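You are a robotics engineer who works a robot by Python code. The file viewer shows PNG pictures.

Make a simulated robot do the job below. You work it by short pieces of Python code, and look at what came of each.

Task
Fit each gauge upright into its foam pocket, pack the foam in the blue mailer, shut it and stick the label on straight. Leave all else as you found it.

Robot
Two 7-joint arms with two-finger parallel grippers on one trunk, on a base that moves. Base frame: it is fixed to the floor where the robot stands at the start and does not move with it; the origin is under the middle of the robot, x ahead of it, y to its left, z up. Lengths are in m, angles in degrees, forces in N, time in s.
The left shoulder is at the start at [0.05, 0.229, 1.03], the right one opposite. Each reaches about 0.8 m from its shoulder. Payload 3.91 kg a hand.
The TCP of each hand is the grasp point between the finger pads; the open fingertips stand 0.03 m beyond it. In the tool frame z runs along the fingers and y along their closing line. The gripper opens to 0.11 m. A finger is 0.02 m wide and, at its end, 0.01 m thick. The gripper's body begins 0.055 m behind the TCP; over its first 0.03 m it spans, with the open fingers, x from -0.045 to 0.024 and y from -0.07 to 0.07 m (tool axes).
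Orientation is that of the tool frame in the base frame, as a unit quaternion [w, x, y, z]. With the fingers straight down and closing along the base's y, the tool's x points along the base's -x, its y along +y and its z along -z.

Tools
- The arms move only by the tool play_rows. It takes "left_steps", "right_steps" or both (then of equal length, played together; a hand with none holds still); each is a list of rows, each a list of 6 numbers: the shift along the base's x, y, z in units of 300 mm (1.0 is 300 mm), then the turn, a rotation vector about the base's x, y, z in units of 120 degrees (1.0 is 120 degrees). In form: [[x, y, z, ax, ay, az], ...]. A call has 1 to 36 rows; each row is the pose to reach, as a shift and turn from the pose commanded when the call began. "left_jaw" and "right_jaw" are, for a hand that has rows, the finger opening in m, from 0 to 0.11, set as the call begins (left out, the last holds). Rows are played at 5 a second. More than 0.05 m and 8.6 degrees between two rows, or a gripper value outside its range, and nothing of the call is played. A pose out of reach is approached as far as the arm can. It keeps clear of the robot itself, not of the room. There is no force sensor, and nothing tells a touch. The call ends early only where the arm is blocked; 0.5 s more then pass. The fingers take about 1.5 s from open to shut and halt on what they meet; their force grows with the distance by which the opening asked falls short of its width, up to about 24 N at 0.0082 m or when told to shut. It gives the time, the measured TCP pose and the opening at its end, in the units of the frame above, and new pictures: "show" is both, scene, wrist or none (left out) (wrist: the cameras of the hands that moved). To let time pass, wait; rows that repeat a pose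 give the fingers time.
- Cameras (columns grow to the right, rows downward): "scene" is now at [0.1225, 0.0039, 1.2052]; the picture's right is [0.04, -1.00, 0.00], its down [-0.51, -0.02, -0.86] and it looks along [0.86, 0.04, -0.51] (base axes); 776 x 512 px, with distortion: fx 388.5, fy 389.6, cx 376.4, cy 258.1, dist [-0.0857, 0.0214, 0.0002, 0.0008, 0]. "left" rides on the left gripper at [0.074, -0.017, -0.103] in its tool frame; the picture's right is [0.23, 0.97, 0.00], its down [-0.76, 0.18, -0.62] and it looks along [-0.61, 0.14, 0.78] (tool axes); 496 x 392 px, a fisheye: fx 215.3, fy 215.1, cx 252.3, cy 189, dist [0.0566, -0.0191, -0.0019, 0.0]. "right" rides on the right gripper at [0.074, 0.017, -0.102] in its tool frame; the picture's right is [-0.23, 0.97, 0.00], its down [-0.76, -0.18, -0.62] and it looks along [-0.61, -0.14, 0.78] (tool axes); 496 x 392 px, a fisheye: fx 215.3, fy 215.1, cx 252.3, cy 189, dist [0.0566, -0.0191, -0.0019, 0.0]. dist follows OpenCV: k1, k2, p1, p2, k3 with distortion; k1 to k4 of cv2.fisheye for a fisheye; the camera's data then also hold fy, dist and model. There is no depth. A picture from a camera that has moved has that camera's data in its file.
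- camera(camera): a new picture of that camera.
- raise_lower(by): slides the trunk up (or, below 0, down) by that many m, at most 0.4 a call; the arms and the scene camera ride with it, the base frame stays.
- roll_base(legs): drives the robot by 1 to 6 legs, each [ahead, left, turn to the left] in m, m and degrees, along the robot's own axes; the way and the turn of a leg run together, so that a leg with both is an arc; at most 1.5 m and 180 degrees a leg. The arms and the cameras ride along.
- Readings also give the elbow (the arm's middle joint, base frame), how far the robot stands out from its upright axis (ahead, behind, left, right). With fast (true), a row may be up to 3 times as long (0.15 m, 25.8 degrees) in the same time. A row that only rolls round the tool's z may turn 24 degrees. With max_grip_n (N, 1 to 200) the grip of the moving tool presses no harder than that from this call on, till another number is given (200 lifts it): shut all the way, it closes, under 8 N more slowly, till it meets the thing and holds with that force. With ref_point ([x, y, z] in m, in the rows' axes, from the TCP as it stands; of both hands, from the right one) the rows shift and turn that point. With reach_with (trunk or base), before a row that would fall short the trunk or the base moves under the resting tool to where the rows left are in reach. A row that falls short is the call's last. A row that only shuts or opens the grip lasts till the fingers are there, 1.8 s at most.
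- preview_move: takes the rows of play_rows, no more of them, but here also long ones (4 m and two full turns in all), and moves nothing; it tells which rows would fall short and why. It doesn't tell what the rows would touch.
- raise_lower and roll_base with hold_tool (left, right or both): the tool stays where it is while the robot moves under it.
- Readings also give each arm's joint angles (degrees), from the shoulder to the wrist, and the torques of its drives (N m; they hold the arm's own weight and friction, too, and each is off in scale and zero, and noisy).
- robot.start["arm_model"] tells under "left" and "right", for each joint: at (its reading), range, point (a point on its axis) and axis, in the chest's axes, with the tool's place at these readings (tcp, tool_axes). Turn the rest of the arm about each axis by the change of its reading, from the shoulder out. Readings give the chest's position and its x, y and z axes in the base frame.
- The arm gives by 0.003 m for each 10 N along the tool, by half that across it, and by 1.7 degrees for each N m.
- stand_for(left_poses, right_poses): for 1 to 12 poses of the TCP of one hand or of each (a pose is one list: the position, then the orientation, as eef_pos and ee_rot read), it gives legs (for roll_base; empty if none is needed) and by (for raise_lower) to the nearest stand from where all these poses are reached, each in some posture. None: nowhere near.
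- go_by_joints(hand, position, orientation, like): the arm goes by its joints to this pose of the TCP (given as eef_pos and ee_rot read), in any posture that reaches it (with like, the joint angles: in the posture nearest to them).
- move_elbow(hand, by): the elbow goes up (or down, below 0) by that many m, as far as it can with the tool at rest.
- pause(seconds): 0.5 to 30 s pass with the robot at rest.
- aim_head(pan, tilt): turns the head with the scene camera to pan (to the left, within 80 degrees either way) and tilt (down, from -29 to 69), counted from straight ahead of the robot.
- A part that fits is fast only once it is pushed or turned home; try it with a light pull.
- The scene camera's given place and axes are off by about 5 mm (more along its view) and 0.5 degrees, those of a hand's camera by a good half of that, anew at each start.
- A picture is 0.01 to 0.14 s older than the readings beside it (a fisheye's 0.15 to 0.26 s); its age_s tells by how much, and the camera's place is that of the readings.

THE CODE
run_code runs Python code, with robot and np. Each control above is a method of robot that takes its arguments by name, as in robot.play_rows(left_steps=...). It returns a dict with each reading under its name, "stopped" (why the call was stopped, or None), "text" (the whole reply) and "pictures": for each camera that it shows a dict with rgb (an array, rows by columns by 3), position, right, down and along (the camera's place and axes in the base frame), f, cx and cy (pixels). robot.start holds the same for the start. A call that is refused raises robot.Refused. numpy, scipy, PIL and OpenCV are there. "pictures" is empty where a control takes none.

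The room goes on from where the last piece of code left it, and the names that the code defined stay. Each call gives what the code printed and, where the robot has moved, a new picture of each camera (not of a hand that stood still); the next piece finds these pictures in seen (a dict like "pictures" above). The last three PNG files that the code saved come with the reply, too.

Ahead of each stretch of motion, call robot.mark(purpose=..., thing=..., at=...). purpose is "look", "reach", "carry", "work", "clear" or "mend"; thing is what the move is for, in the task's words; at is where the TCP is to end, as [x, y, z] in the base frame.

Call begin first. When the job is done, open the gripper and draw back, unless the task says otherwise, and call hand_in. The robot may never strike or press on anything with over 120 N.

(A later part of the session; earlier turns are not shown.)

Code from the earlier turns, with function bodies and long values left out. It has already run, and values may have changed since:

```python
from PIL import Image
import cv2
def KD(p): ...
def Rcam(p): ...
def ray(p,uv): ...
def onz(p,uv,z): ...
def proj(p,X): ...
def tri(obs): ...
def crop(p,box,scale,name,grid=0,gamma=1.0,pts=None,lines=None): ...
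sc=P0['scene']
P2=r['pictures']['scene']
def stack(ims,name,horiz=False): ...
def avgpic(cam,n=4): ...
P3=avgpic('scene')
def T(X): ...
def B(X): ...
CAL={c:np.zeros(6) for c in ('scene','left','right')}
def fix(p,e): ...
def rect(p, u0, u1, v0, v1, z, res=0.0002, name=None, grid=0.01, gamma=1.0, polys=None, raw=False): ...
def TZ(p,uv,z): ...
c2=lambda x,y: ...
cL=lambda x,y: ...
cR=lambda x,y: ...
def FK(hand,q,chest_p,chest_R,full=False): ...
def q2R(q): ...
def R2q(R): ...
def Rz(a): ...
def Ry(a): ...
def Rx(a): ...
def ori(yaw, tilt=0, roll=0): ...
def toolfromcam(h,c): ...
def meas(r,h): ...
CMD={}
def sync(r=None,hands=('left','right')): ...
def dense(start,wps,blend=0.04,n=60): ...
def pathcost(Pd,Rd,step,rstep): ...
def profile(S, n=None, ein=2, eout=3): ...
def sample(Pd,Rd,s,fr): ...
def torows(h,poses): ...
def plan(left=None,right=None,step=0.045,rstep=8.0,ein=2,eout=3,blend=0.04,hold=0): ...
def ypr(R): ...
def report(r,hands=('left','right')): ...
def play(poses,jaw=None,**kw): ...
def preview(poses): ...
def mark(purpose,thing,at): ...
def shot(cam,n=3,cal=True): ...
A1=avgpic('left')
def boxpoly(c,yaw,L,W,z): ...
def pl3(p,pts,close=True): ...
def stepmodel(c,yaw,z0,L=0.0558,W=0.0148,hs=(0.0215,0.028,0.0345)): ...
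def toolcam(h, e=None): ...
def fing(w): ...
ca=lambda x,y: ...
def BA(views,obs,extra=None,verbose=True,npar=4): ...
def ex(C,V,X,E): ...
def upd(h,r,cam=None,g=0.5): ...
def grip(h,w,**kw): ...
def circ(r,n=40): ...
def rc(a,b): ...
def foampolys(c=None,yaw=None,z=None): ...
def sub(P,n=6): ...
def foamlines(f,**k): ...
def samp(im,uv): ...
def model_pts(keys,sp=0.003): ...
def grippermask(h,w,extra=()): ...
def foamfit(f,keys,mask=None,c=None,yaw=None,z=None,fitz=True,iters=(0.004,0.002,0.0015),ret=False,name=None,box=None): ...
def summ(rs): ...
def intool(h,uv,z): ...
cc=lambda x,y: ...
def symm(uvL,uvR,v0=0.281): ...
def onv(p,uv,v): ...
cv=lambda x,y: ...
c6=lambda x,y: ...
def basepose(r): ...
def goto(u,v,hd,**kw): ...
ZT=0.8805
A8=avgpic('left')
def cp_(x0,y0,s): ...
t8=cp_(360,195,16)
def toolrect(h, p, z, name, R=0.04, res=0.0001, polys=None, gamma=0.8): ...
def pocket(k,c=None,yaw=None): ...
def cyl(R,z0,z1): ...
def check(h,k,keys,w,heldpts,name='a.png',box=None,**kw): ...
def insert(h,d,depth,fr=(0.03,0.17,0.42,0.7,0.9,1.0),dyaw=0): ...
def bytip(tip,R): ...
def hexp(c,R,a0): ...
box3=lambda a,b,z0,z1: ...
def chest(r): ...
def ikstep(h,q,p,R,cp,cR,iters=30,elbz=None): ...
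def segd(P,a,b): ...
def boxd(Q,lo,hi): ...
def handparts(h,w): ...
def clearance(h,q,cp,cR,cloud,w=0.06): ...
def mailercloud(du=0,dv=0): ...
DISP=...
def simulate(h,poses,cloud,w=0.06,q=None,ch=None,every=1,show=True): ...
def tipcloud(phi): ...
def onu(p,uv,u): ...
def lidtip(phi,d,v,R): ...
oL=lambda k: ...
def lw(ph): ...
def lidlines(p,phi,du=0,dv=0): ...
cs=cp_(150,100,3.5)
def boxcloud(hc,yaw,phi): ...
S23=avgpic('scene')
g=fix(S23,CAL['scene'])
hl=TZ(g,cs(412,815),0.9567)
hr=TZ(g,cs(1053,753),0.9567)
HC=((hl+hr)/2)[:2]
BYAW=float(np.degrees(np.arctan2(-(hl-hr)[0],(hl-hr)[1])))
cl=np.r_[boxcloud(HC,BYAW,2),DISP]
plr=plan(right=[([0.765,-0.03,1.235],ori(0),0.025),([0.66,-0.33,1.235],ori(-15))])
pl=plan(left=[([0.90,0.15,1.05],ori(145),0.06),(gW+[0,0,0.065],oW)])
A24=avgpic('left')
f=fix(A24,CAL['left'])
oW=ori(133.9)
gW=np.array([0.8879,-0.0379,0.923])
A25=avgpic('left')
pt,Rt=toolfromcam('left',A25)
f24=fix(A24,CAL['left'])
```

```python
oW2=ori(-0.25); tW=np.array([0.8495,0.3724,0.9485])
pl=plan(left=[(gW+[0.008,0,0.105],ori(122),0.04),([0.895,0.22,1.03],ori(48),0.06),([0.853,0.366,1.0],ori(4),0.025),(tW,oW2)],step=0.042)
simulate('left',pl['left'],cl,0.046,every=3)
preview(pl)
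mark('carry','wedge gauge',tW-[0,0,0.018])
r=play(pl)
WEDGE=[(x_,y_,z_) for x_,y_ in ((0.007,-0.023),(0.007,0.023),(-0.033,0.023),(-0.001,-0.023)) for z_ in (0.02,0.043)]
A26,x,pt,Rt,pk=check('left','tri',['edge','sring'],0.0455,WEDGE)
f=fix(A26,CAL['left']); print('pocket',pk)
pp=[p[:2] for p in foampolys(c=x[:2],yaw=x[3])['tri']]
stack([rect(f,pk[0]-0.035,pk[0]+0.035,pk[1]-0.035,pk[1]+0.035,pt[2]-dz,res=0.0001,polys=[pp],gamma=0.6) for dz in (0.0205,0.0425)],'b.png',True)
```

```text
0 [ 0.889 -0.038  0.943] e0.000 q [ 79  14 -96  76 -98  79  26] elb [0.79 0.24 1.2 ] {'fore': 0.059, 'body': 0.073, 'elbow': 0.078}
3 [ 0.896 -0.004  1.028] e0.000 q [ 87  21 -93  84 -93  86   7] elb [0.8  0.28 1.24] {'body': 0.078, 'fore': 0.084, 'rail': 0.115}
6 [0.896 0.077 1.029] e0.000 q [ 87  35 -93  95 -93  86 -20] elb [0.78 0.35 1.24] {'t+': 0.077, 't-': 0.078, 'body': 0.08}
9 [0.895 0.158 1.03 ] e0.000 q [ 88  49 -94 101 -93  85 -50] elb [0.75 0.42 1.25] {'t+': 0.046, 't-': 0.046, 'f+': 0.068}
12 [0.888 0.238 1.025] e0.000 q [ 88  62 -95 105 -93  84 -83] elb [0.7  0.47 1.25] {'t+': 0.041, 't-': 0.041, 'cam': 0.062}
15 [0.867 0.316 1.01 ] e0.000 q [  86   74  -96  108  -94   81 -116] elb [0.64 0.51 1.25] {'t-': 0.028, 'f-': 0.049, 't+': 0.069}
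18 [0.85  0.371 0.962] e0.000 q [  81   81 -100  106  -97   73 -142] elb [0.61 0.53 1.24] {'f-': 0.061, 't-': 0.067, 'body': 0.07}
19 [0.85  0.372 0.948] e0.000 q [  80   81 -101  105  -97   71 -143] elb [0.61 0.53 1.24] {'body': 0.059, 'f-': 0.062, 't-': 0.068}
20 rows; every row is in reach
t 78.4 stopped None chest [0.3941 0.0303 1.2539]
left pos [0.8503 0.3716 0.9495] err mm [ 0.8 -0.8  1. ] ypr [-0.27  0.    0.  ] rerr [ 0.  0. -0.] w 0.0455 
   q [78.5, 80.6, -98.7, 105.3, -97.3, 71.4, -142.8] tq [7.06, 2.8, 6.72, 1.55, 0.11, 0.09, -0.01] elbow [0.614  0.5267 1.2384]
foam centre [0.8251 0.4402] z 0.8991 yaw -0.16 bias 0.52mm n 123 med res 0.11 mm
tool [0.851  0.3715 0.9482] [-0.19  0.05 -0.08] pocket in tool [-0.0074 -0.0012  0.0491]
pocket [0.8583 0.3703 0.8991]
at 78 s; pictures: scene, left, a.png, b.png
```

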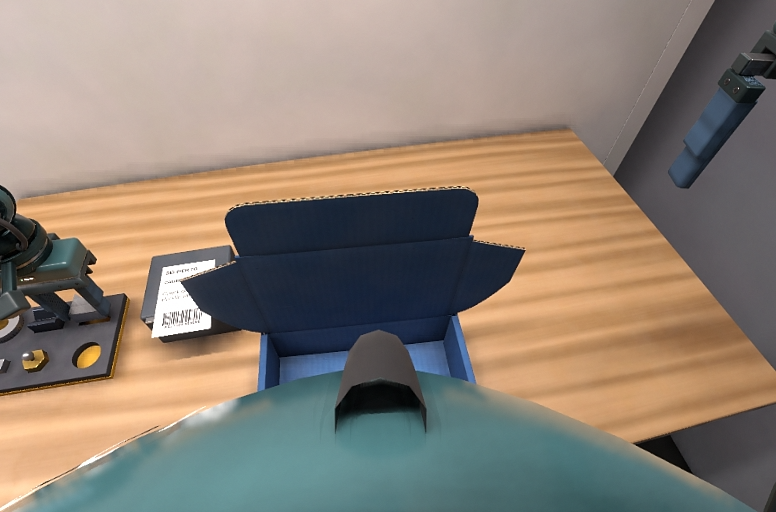

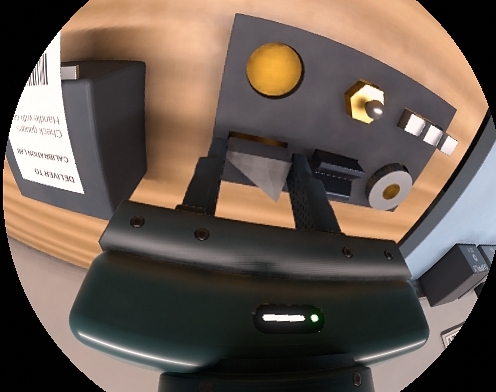

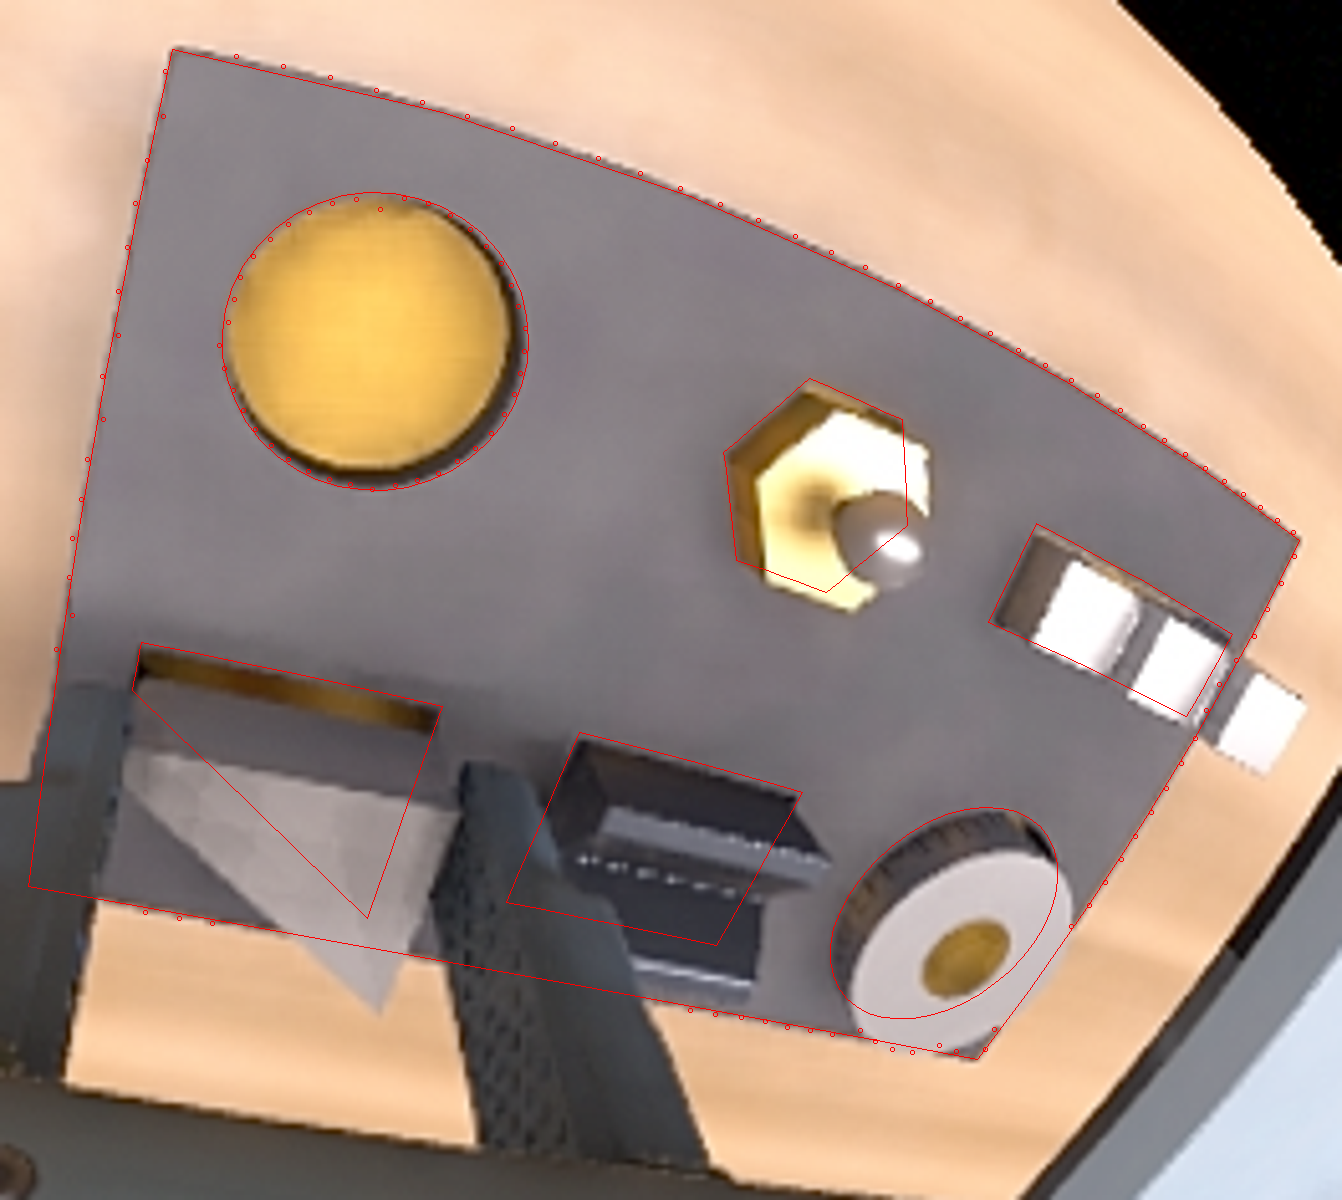

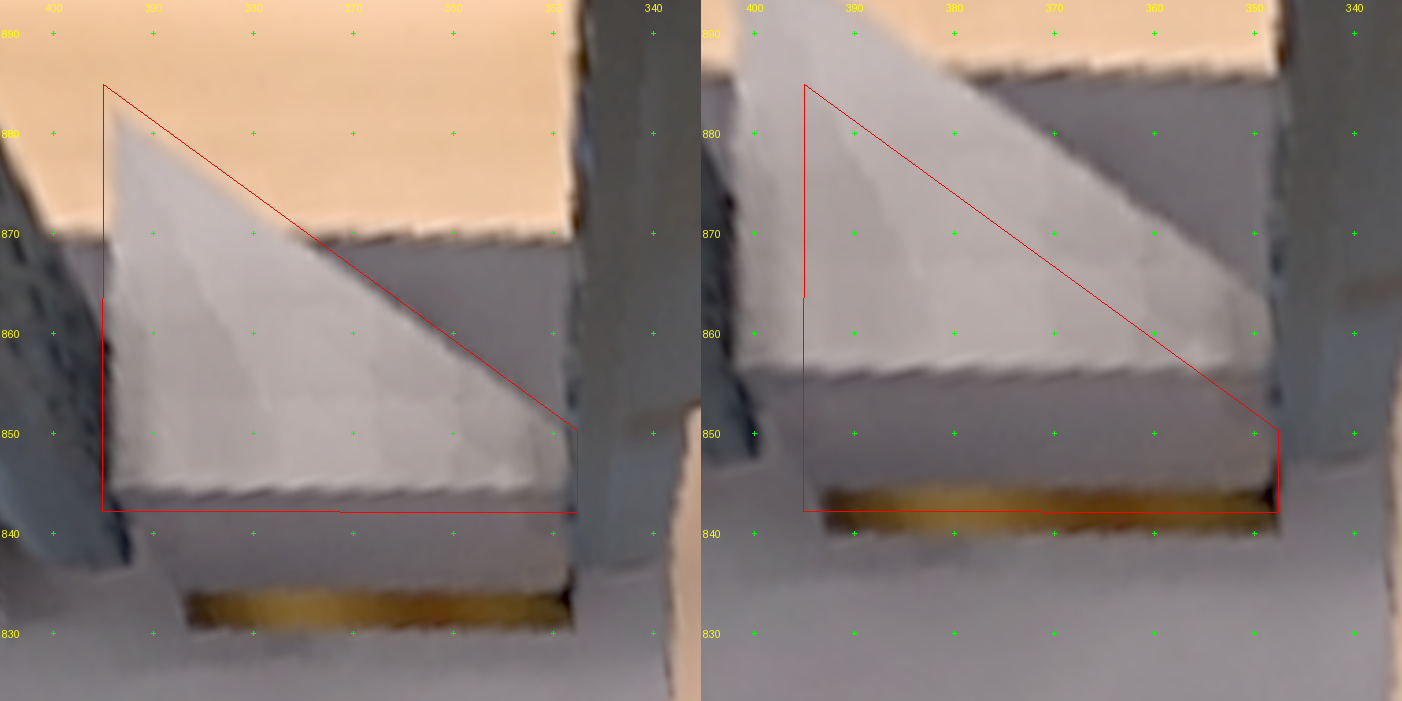

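```python
mark('work','wedge gauge',CMD['left'][0]+[-0.0009,0,-0.018])
r=insert('left',[-0.0009,0.0],0.018)
A27,x,pt,Rt,pk=check('left','tri',['edge','sring'],0.0455,WEDGE,c=x[:2],z=x[2],yaw=x[3])
f25=fix(A25,CAL['left']); B24=avgpic('right')
stack([crop(A24,(345,50,405,110),11,None,grid=10),crop(A25,(385,65,450,130),11,None,grid=10)],'b.png',True)
```

```text
t 79.8 stopped None chest [0.3941 0.0303 1.2539]
left pos [0.8494 0.3718 0.9311] err mm [ 0.8 -0.6  0.6] ypr [-0.16  0.    0.  ] rerr [0.  0.  0.1] w 0.0455 
   q [76.5, 79.6, -99.6, 104.1, -98.4, 68.6, -142.5] tq [5.68, 2.1, 6.23, 0.81, -0.11, -0.16, -0.11] elbow [0.6157 0.5243 1.2321]
foam centre [0.8249 0.4415] z 0.8987 yaw -0.10 bias 0.52mm n 121 med res 0.11 mm
tool [0.8496 0.3729 0.9318] [ 0.   -0.   -0.03] pocket in tool [-0.0086 -0.0013  0.0331]
at 80 s; pictures: scene, left, a.png, b.png
```

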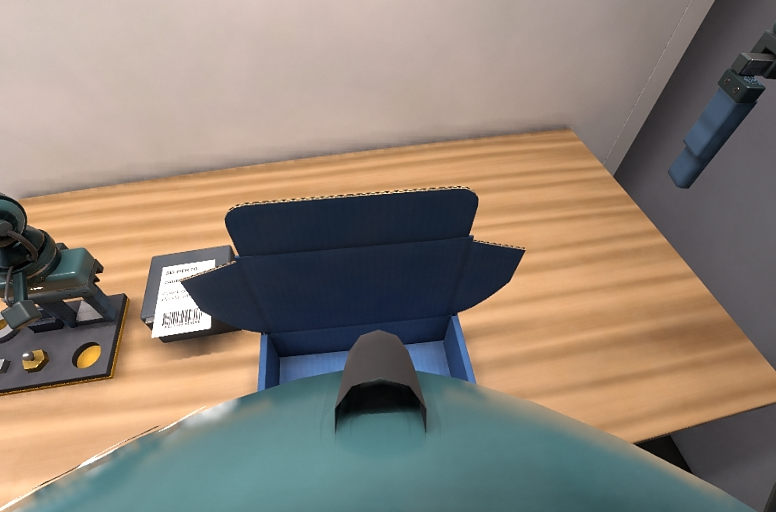

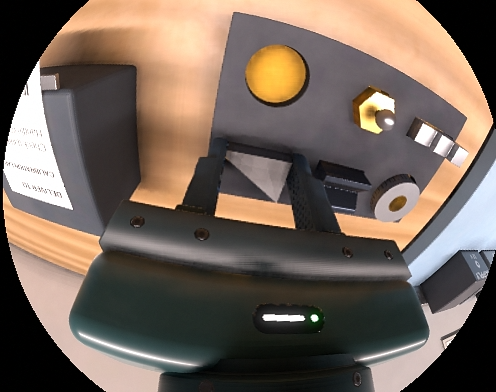

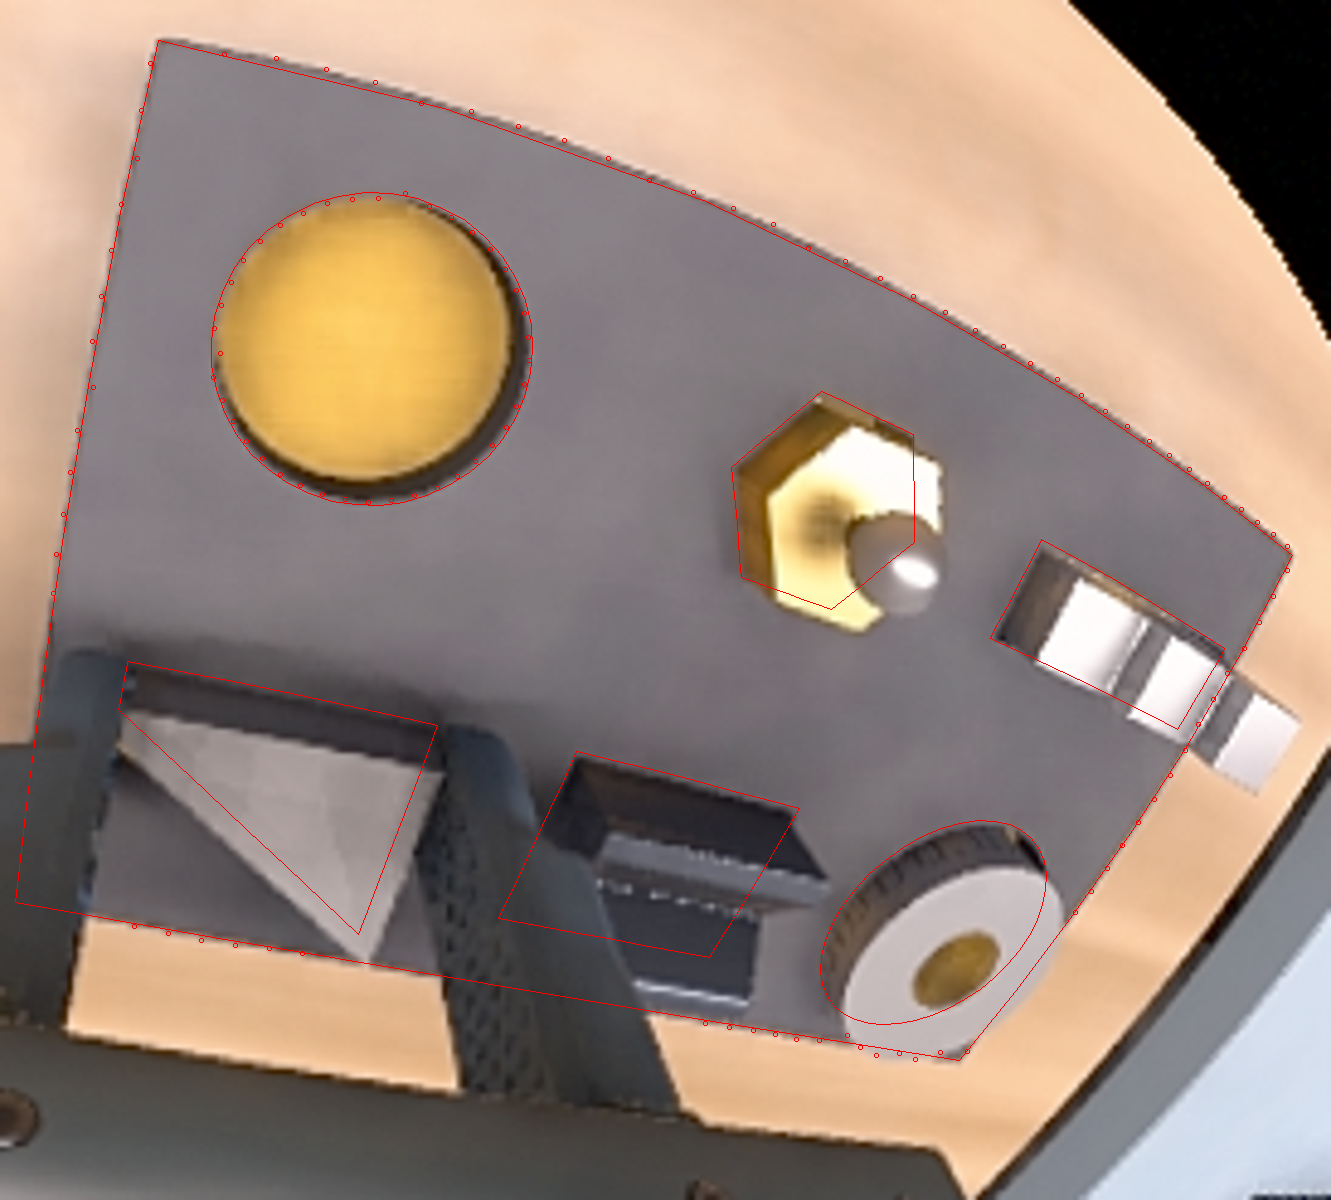

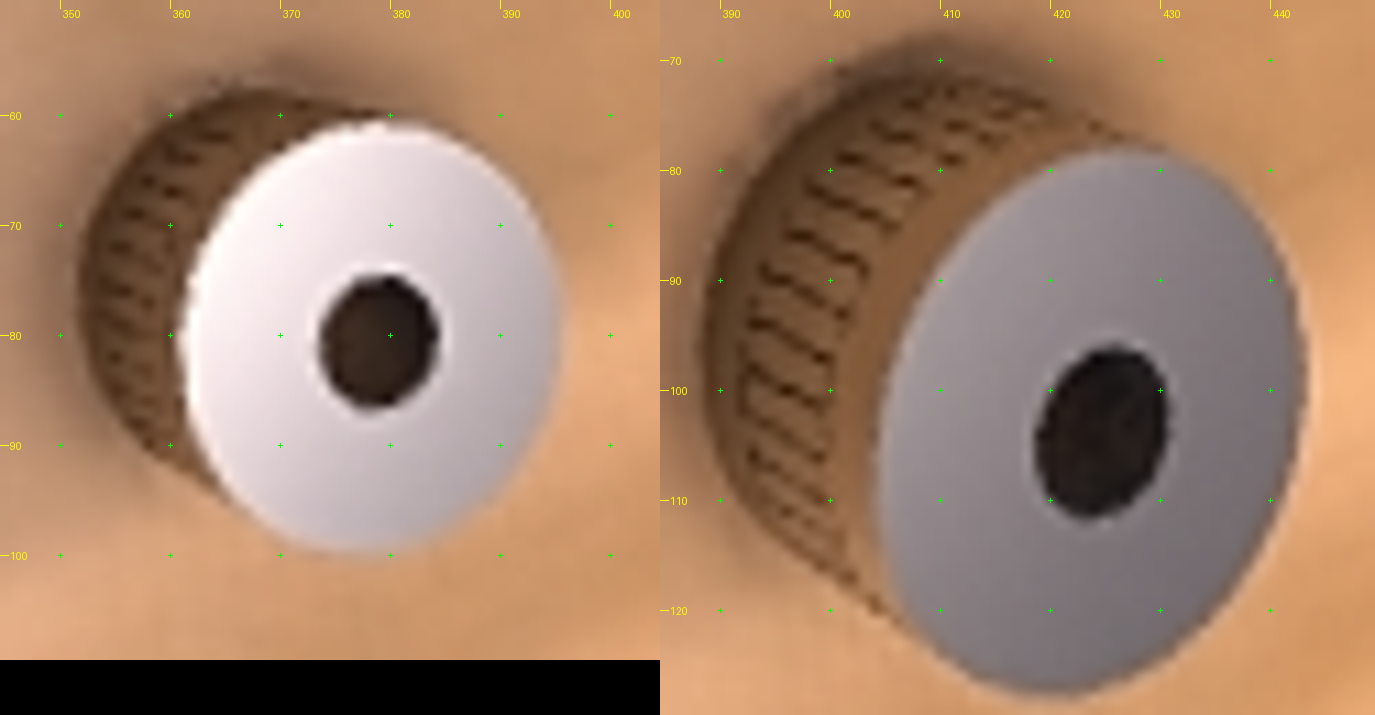

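```python
xr,e_=tri([(f24,(379.0,80.6)),(f25,(424.6,103.8)),(fix(A8,CAL['left']),t8(1056,678)),(fix(P2,CAL['scene']),(491,186.3))]); xr=T(xr); print(xr,e_)
for tl in (10,15,20):
    o=ori(90,tl); gR=bytip([xr[0],xr[1],ZT+0.0125],o)
    c=CMD['left'][0]
    pl=plan(left=[(c+[0,0,0.09],ori(3),0.035),([0.90,0.2,1.035],ori(50,3),0.06),([0.895,-0.08,1.02],ori(85,tl),0.05),(gR+[0,0,0.06],o,0.01),(gR,o)])
    print('tilt',tl); simulate('left',pl['left'],cl,0.055,every=4)
```

```text
[ 0.8685 -0.1651  0.9012] [array([2. , 0.1]), array([-0.2, -0.3]), array([ 0. , -0.2]), array([-0.7,  0.1])]
tilt 10
0 [0.849 0.372 0.952] e0.000 q [  79   81  -98  106  -97   72 -142] elb [0.61 0.53 1.24] {'f-': 0.058, 'body': 0.062, 't-': 0.064}
4 [0.872 0.294 1.027] e0.000 q [  86   71  -92  107  -92   85 -108] elb [0.66 0.5  1.25] {'t-': 0.043, 't+': 0.062, 'f-': 0.065}
8 [0.899 0.16  1.033] e0.000 q [ 86  50 -91  99 -89  85 -65] elb [0.74 0.42 1.24] {'t+': 0.048, 't-': 0.05, 'f+': 0.07}
12 [ 0.896 -0.012  1.024] e0.000 q [ 85  24 -90  85 -91  80 -31] elb [0.79 0.29 1.23] {'fore': 0.089, 'body': 0.089, 'rail': 0.111}
16 [ 0.869 -0.16   0.966] e0.000 q [ 79  -2 -93  63 -96  73 -14] elb [0.78 0.16 1.19] {'elbow': 0.01, 'fore': 0.019, 'upper': 0.023}
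18 [ 0.869 -0.16   0.923] e0.000 q [ 75  -3 -95  59 -98  69 -16] elb [0.77 0.15 1.17] {'elbow': 0.0, 'fore': 0.011, 'upper': 0.014}
tilt 15
0 [0.849 0.372 0.952] e0.000 q [  79   81  -98  106  -97   72 -142] elb [0.61 0.53 1.24] {'f-': 0.058, 'body': 0.062, 't-': 0.064}
4 [0.872 0.294 1.027] e0.000 q [  86   71  -92  108  -92   85 -108] elb [0.66 0.5  1.25] {'t-': 0.043, 't+': 0.062, 'f-': 0.065}
8 [0.899 0.161 1.033] e0.000 q [ 86  50 -91  99 -89  84 -65] elb [0.74 0.42 1.24] {'t+': 0.048, 't-': 0.05, 'f+': 0.07}
12 [ 0.896 -0.011  1.024] e0.000 q [ 84  26 -89  87 -90  77 -33] elb [0.79 0.31 1.22] {'body': 0.089, 'fore': 0.093, 'rail': 0.111}
16 [ 0.869 -0.157  0.965] e0.000 q [ 78   2 -92  67 -96  68 -14] elb [0.78 0.18 1.19] {'fore': 0.028, 'elbow': 0.029, 'upper': 0.042}
18 [ 0.869 -0.157  0.922] e0.000 q [ 74   1 -94  63 -98  64 -16] elb [0.78 0.17 1.17] {'elbow': 0.02, 'fore': 0.02, 'upper': 0.034}
tilt 20
0 [0.849 0.372 0.952] e0.000 q [  79   81  -98  106  -97   72 -142] elb [0.61 0.53 1.24] {'f-': 0.058, 'body': 0.062, 't-': 0.064}
4 [0.872 0.294 1.027] e0.000 q [  86   71  -92  108  -92   85 -108] elb [0.66 0.5  1.25] {'t-': 0.043, 't+': 0.062, 'f-': 0.065}
8 [0.899 0.162 1.033] e0.000 q [ 86  51 -91  99 -88  84 -66] elb [0.74 0.43 1.24] {'t+': 0.047, 't-': 0.05, 'f+': 0.069}
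12 [ 0.896 -0.01   1.024] e0.000 q [ 83  28 -88  88 -88  74 -34] elb [0.79 0.32 1.22] {'body': 0.09, 'fore': 0.097, 'rail': 0.111}
16 [ 0.869 -0.155  0.964] e0.000 q [ 77   6 -92  71 -97  63 -14] elb [0.79 0.2  1.18] {'fore': 0.035, 'elbow': 0.047, 'upper': 0.059}
18 [ 0.869 -0.155  0.921] e0.000 q [ 73   4 -94  67 -98  60 -16] elb [0.78 0.19 1.16] {'elbow': 0.023, 'fore': 0.028, 'upper': 0.038}
at 80 s; pictures: none, as the robot has not moved
```

```python
mark('clear','wedge gauge',CMD['left'][0]+[0,0,0.09])
r=grip('left',0.054)
oR=ori(90,22); gR=bytip([0.8687,-0.1651-0.004,ZT+0.0135],oR)
c=CMD['left'][0]
pl=plan(left=[(c+[0,0,0.09],ori(3),0.035),([0.90,0.2,1.035],ori(50,4),0.06),([0.895,-0.08,1.02],ori(85,20),0.05),(gR+[0,0,0.05],oR)])
preview(pl)
mark('reach','small ring gauge',gR)
r=play(pl)
A28=avgpic('left'); f=fix(A28,CAL['left']); pt,Rt=toolfromcam('left',A28); print(pt,ypr(Rt),CMD['left'][0])
rect(f,0.835,0.9,-0.2,-0.135,0.9007,res=0.0001,name='b.png',polys=[[np.array([0.8687,-0.1651])+p for p in circ(0.019)]])
q1=simulate('left',[(gR+[0,0,0.05],oR),(gR,oR)],cl,0.055)
```

```text
t 80.4 stopped None chest [0.3941 0.0302 1.2539]
left pos [0.8496 0.3717 0.9307] err mm [ 1.  -0.7  0.2] ypr [-0.5  -0.11  0.  ] rerr [-0.  -0.1 -0.2] w 0.0537 
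   q [76.4, 79.6, -99.5, 104.1, -98.4, 68.5, -142.8] tq [6.22, 3.16, 6.47, 1.19, 0.08, 0.05, 0.0] elbow [0.6171 0.528  1.2345]
18 rows; every row is in reach
t 84.5 stopped None chest [0.394  0.0303 1.2542]
left pos [ 0.8679 -0.1584  0.9702] err mm [-0.8 -0.6 -1.6] ypr [89.95 22.1  -0.26] rerr [-0.1  0.3 -0. ] w 0.0537 
   q [78.1, 6.4, -92.8, 72.1, -94.6, 61.0, -13.9] tq [12.75, -0.08, 6.02, 1.79, 0.05, -0.47, -0.07] elbow [0.7869 0.1987 1.1907]
[ 0.8687 -0.1573  0.9717] [89.87 22.16 -0.26] [ 0.8687 -0.1579  0.9718]
0 [ 0.869 -0.158  0.972] e0.000 q [ 78   6 -93  72 -95  61 -13] elb [0.79 0.2  1.19] {'fore': 0.037, 'elbow': 0.052, 'upper': 0.063}
1 [ 0.869 -0.158  0.922] e0.000 q [ 74   5 -95  68 -97  57 -16] elb [0.78 0.19 1.16] {'elbow': 0.027, 'fore': 0.029, 'upper': 0.042}
at 84 s; pictures: scene, left, b.png
```

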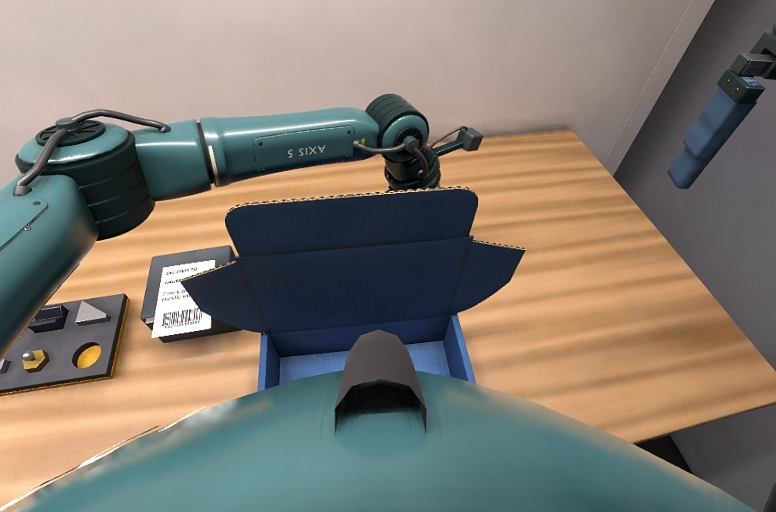

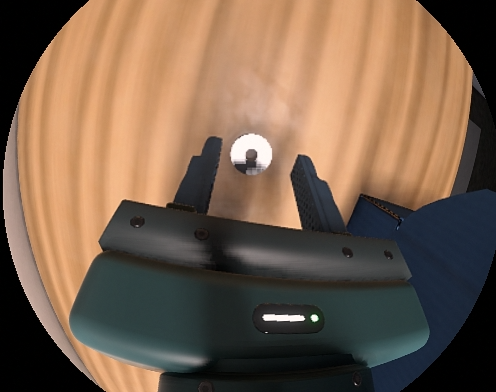

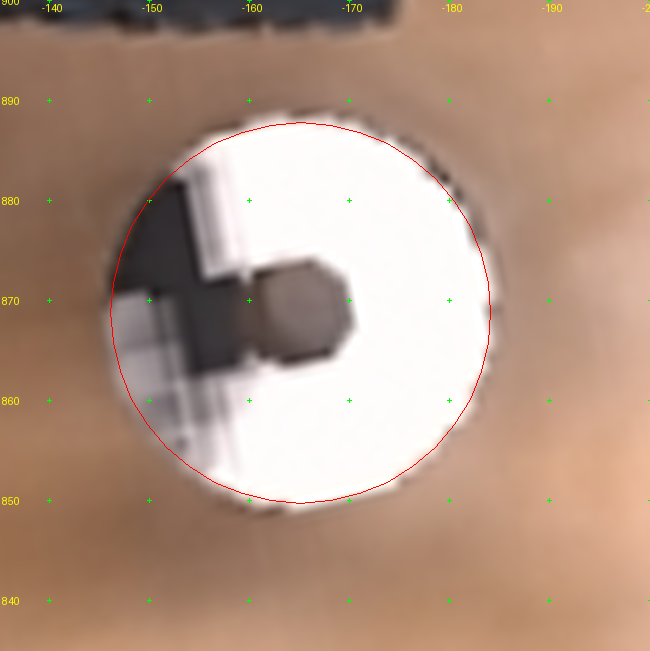

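```python
gR=gR+[0,-0.0003,0.0005]
mark('reach','small ring gauge',gR)
r=play(plan(left=[(gR,oR)],step=0.03))
r=grip('left',0.0)
assert 0.034<r['left_width']<0.041
A29=avgpic('left'); pt29,Rt29=toolfromcam('left',A29); print(pt29)
tR=np.r_[pocket('sring')+[0,0.0070],gR[2]+0.026]
pl=plan(left=[(gR+[0.012,0,0.10],oR,0.04),([0.895,0.14,1.03],oR,0.06),([0.80,0.37,1.02],oR,0.03),(tR,oR)],step=0.042)
simulate('left',pl['left'],cl,0.04,every=3)
mark('carry','small ring gauge',tR-[0,0,0.016])
r=play(pl)
RINGT=[tuple(Rt29.T@(np.array([x_,y_-0.007,z_]))) for x_,y_ in circ(0.021,16) for z_ in (-0.02,-0.043)]
A30,x,pt,Rt,pk=check('left','sring',['edge'],0.038,RINGT)
f=fix(A30,CAL['left']); print('pocket',pk)
stack([rect(f,pk[0]-0.035,pk[0]+0.035,pk[1]-0.035,pk[1]+0.035,z_,res=0.0001,polys=[[pk[:2]+p for p in circ(0.0205)]],gamma=0.6) for z_ in (pt[2]-0.0212,x[2])],'b.png',True)
```

```text
t 85.6 stopped None chest [0.3941 0.0302 1.2542]
left pos [ 0.8682 -0.159   0.9205] err mm [-0.5 -0.9 -1.8] ypr [89.87 22.12 -0.25] rerr [-0.1  0.2 -0.1] w 0.0537 
   q [73.3, 4.8, -94.8, 67.4, -96.6, 56.8, -16.8] tq [12.42, -0.63, 5.8, 1.54, -0.02, -0.48, 0.03] elbow [0.7811 0.1914 1.1656]
t 86.7 stopped None chest [0.394  0.0302 1.2542]
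left pos [ 0.868  -0.1591  0.9204] err mm [-0.7 -1.  -1.9] ypr [89.91 22.12 -0.09] rerr [-0.1  0.1 -0.1] w 0.0365 
   q [73.3, 4.8, -94.8, 67.4, -96.6, 56.8, -16.8] tq [12.89, -1.01, 5.91, 1.45, 0.04, -0.35, -0.11] elbow [0.7811 0.1914 1.1656]
[ 0.8691 -0.157   0.9223]
0 [ 0.871 -0.158  0.942] e0.000 q [ 75   5 -94  69 -96  59 -15] elb [0.78 0.2  1.17] {'fore': 0.033, 'elbow': 0.038, 'upper': 0.053}
3 [ 0.883 -0.105  1.024] e0.000 q [ 83  16 -90  82 -91  66 -14] elb [0.8  0.25 1.22] {'fore': 0.065, 'body': 0.081, 'elbow': 0.104}
6 [0.889 0.014 1.027] e0.000 q [ 82  37 -89  97 -89  66 -21] elb [0.77 0.36 1.22] {'body': 0.076, 'fore': 0.098, 'wrist': 0.103}
9 [0.89  0.133 1.029] e0.000 q [ 81  56 -88 104 -84  68 -34] elb [0.72 0.45 1.23] {'t+': 0.048, 't-': 0.048, 'f+': 0.065}
12 [0.851 0.245 1.025] e0.000 q [ 79  77 -87 112 -79  68 -47] elb [0.63 0.52 1.24] {'t+': 0.04, 't-': 0.04, 'f+': 0.06}
15 [0.806 0.355 1.019] e0.000 q [ 76  95 -89 113 -73  69 -67] elb [0.54 0.55 1.26] {'t-': 0.076, 't+': 0.076, 'f-': 0.095}
18 [0.791 0.379 0.948] e0.000 q [ 71  95 -97 109 -73  57 -75] elb [0.54 0.55 1.25] {'t-': 0.088, 't+': 0.09, 'f-': 0.097}
t 90.9 stopped None chest [0.3928 0.0298 1.2517]
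left pos [0.7912 0.3776 0.9478] err mm [-0.1 -0.9 -0.5] ypr [89.84 22.03  0.01] rerr [-0.  -0.  -0.2] w 0.0364 
   q [69.2, 95.1, -95.2, 108.5, -73.2, 57.2, -75.8] tq [3.86, 4.94, 6.88, 0.89, 0.35, -0.1, -0.01] elbow [0.5402 0.551  1.2536]
foam centre [0.8257 0.44  ] z 0.9000 yaw -0.27 bias -0.01mm n 37 med res 0.15 mm
tool [0.7924 0.378  0.9475] [89.89 22.13  0.17] pocket in tool [-0.0108  0.0006  0.0469]
pocket [0.7919 0.3703 0.9   ]
at 91 s; pictures: scene, left, a.png, b.png
```

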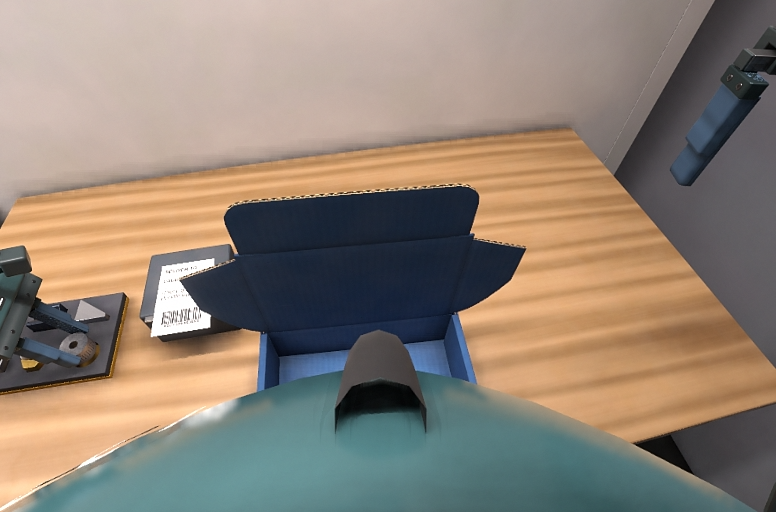

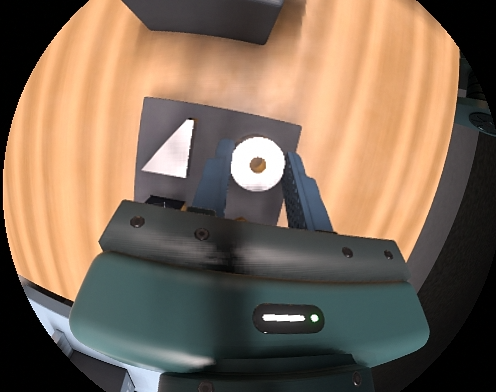

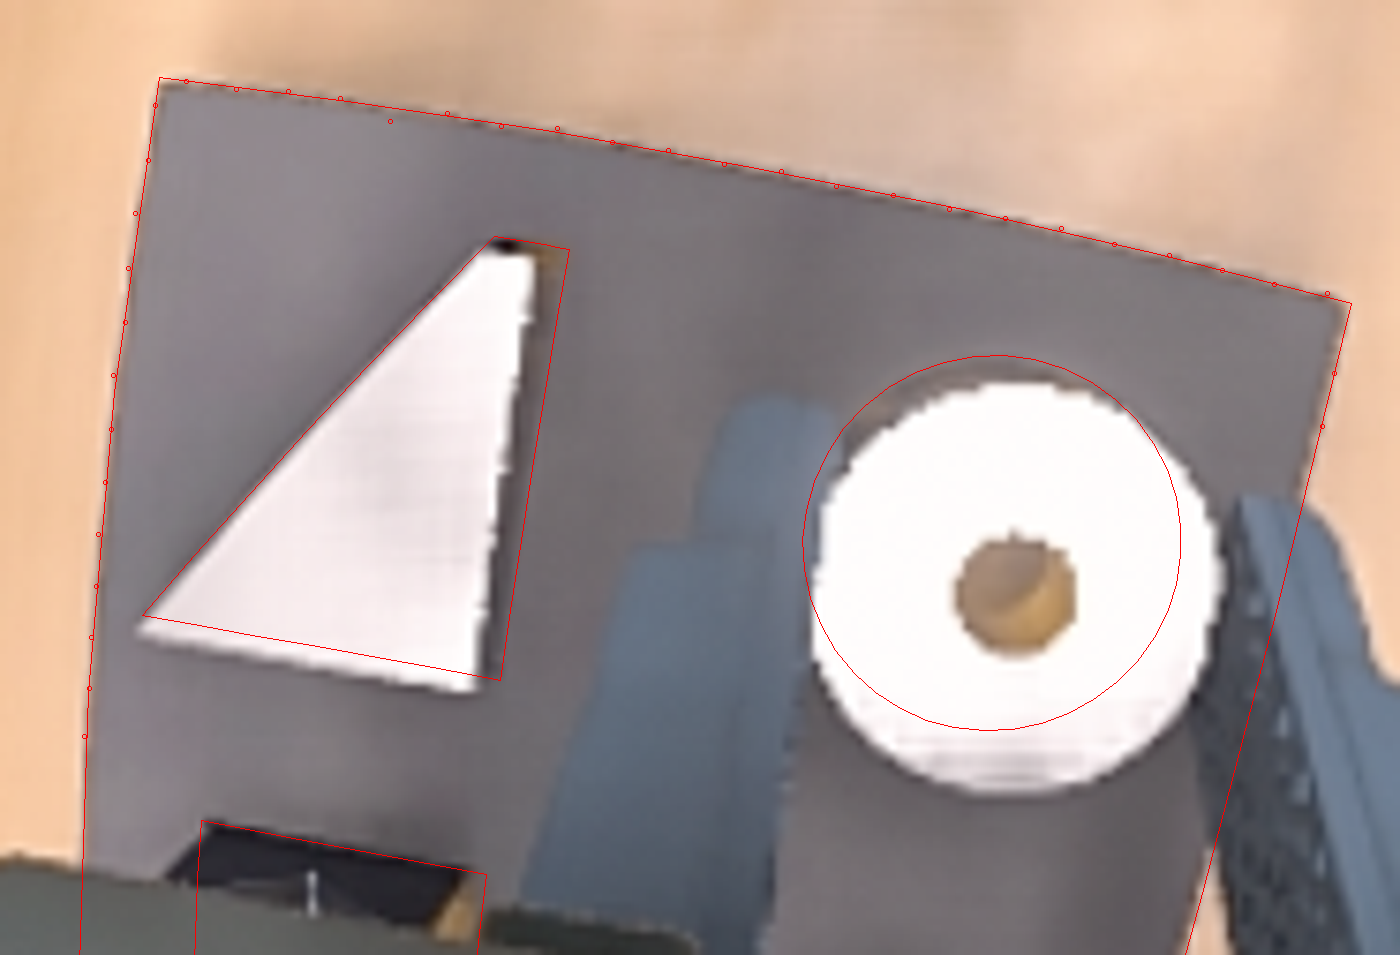

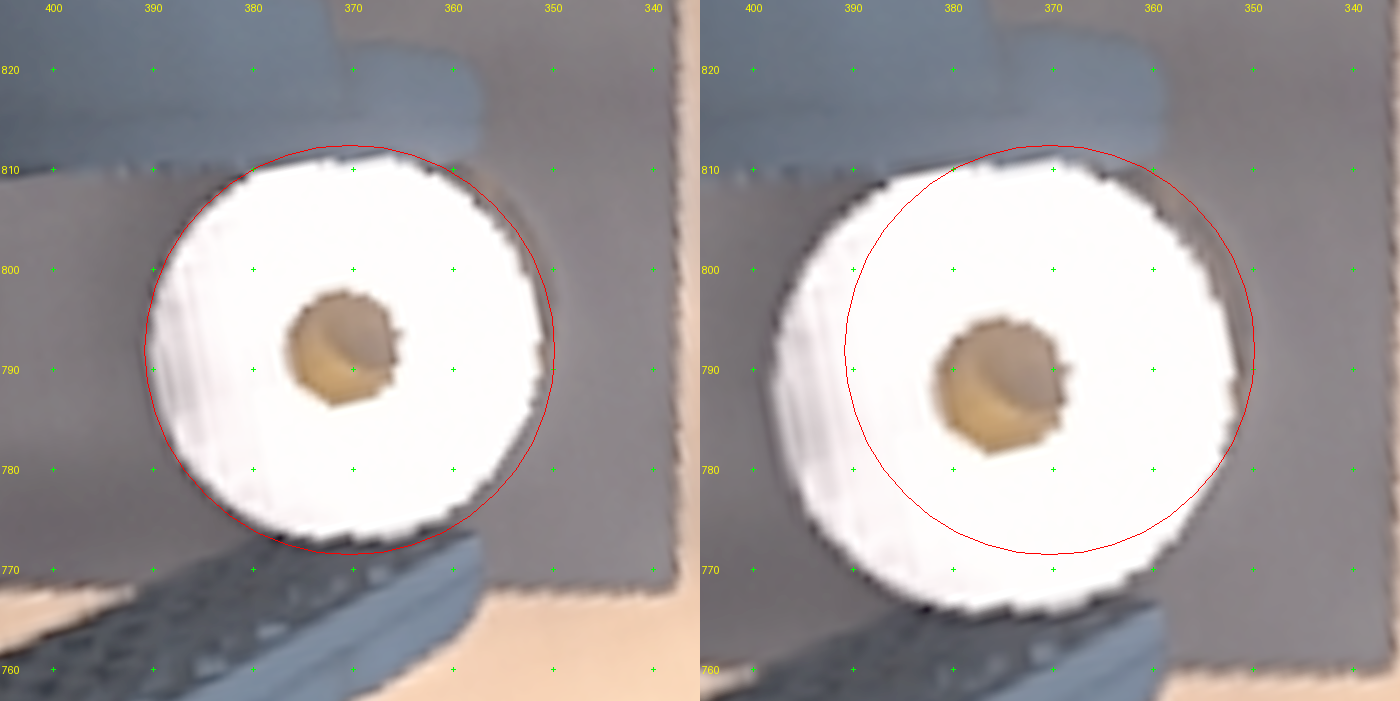

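```python
mark('work','small ring gauge',CMD['left'][0]+[-0.0003,-0.0005,-0.0165])
r=insert('left',[-0.0003,-0.0005],0.0165)
A31,x,pt,Rt,pk=check('left','sring',['edge'],0.038,RINGT,c=x[:2],z=x[2],yaw=x[3])
S31=avgpic('scene'); crop(S31,(0,270,160,400),8,'b.png',gamma=0.8)
```

```text
t 92.4 stopped None chest [0.3926 0.0297 1.2517]
left pos [0.7897 0.3773 0.9322] err mm [-1.2 -0.8  0.4] ypr [89.84 22.03  0.01] rerr [-0.  -0.  -0.2] w 0.0364 
   q [67.7, 93.9, -96.5, 107.4, -73.3, 54.6, -76.5] tq [3.62, 3.9, 6.42, 0.61, 0.38, -0.21, -0.11] elbow [0.5469 0.5502 1.2496]
foam centre [0.8255 0.4403] z 0.9008 yaw -0.12 bias 0.01mm n 36 med res 0.16 mm
tool [0.7919 0.3779 0.9325] [89.84 22.07 -0.04] pocket in tool [-0.0051 -0.0001  0.0321]
at 92 s; pictures: scene, left, a.png, b.png
```

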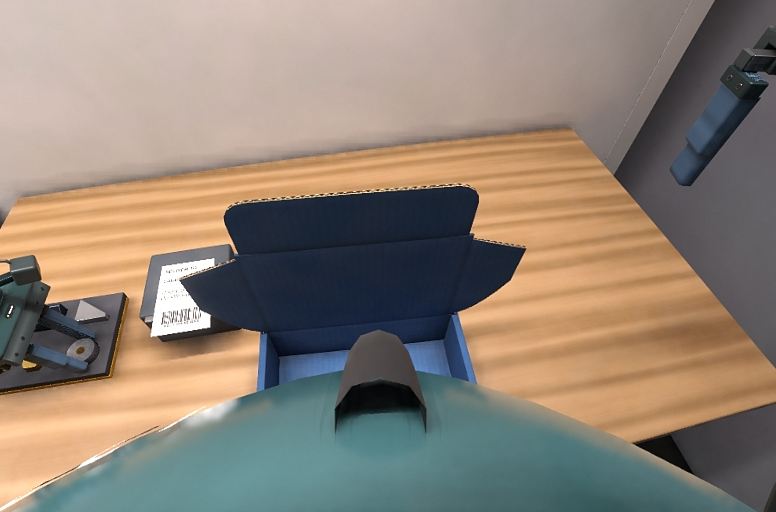

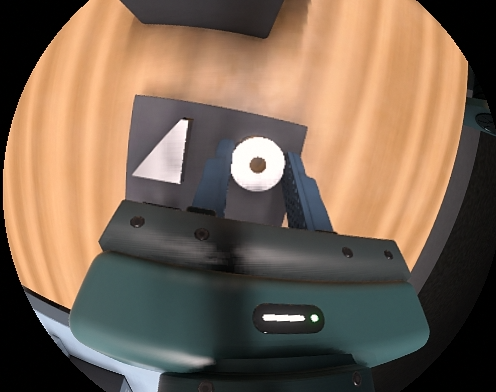

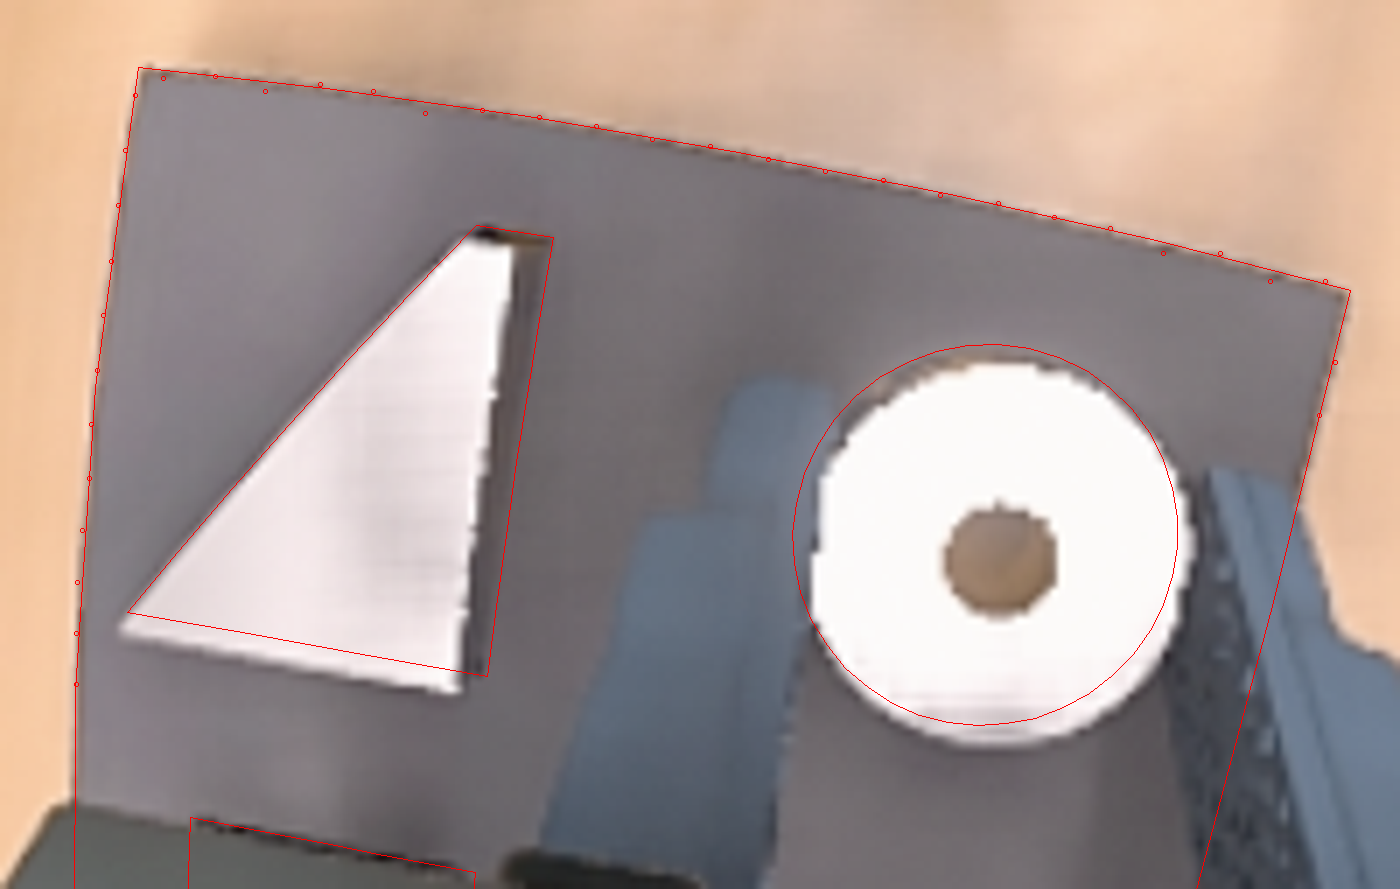

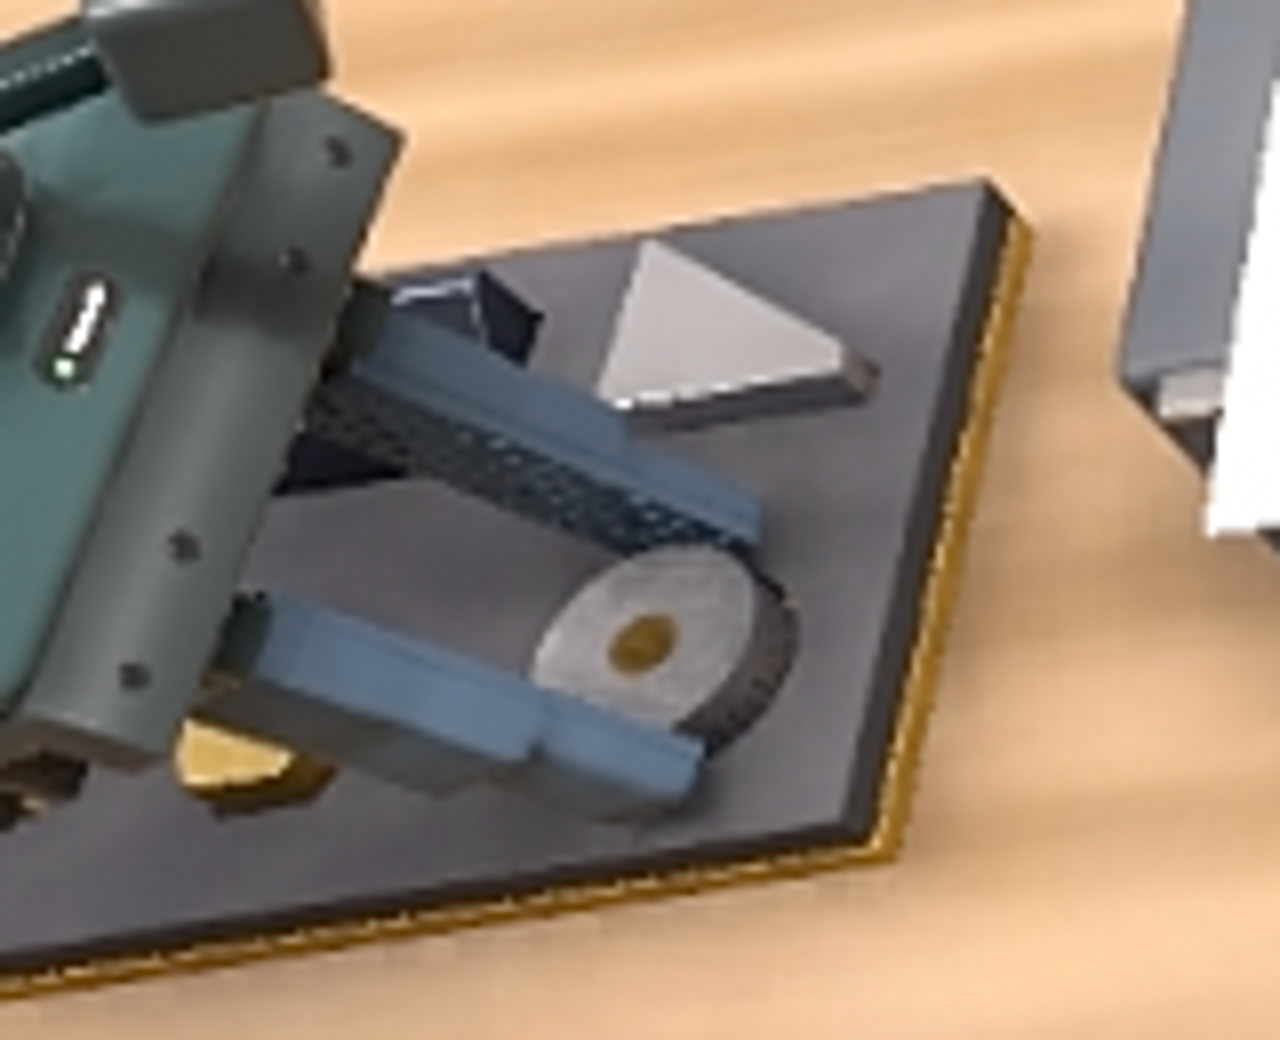

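```python
def fingerprofile(h,p,name,y0,y1,res=0.0001):
    from PIL import ImageDraw
    tc=toolcam(h); ys=np.arange(y0,y1,res); zs=np.arange(-0.05,0.04,res); Z,Y=np.meshgrid(zs,ys,indexing='ij')
    uv=proj(tc,np.c_[np.full(Z.size,0.01),Y.ravel(),Z.ravel()]).reshape(*Z.shape,2).astype(np.float32)
    im=cv2.remap(p['rgb'],uv[...,0],uv[...,1],cv2.INTER_CUBIC); im=(255*(im/255.)**0.6).astype(np.uint8)
    I=Image.fromarray(im); d=ImageDraw.Draw(I)
    for z in np.arange(-0.04,0.04,0.01):
        d.text((2,(z+0.05)/res-5),'%d'%round(z*1000),fill=(255,255,0))
        for y in np.arange(np.ceil(y0/0.005)*0.005,y1,0.005):
            a,b=(y-y0)/res,(z+0.05)/res; d.line([(a-3,b),(a+3,b)],fill=(0,255,0)); d.line([(a,b-3),(a,b+3)],fill=(0,255,0))
            if abs(z+0.04)<1e-6: d.text((a-6,2),'%d'%round(y*1000),fill=(255,255,0))
    return I
a=fingerprofile('left',A1,None,-0.05,-0.01); b=fingerprofile('left',A25,None,-0.05,-0.01)
c_=crop(P3,(390,10,450,160),6,None,gamma=0.5)
stack([a,b,c_],'a.png',True)
crop(sc,(405,205,465,360),7,'b.png',gamma=0.5)
B31=avgpic('right'); crop(B31,(300,0,496,140),7,'c.png',grid=10,gamma=0.7)
```

```text
at 92 s; pictures: a.png, b.png, c.png
```

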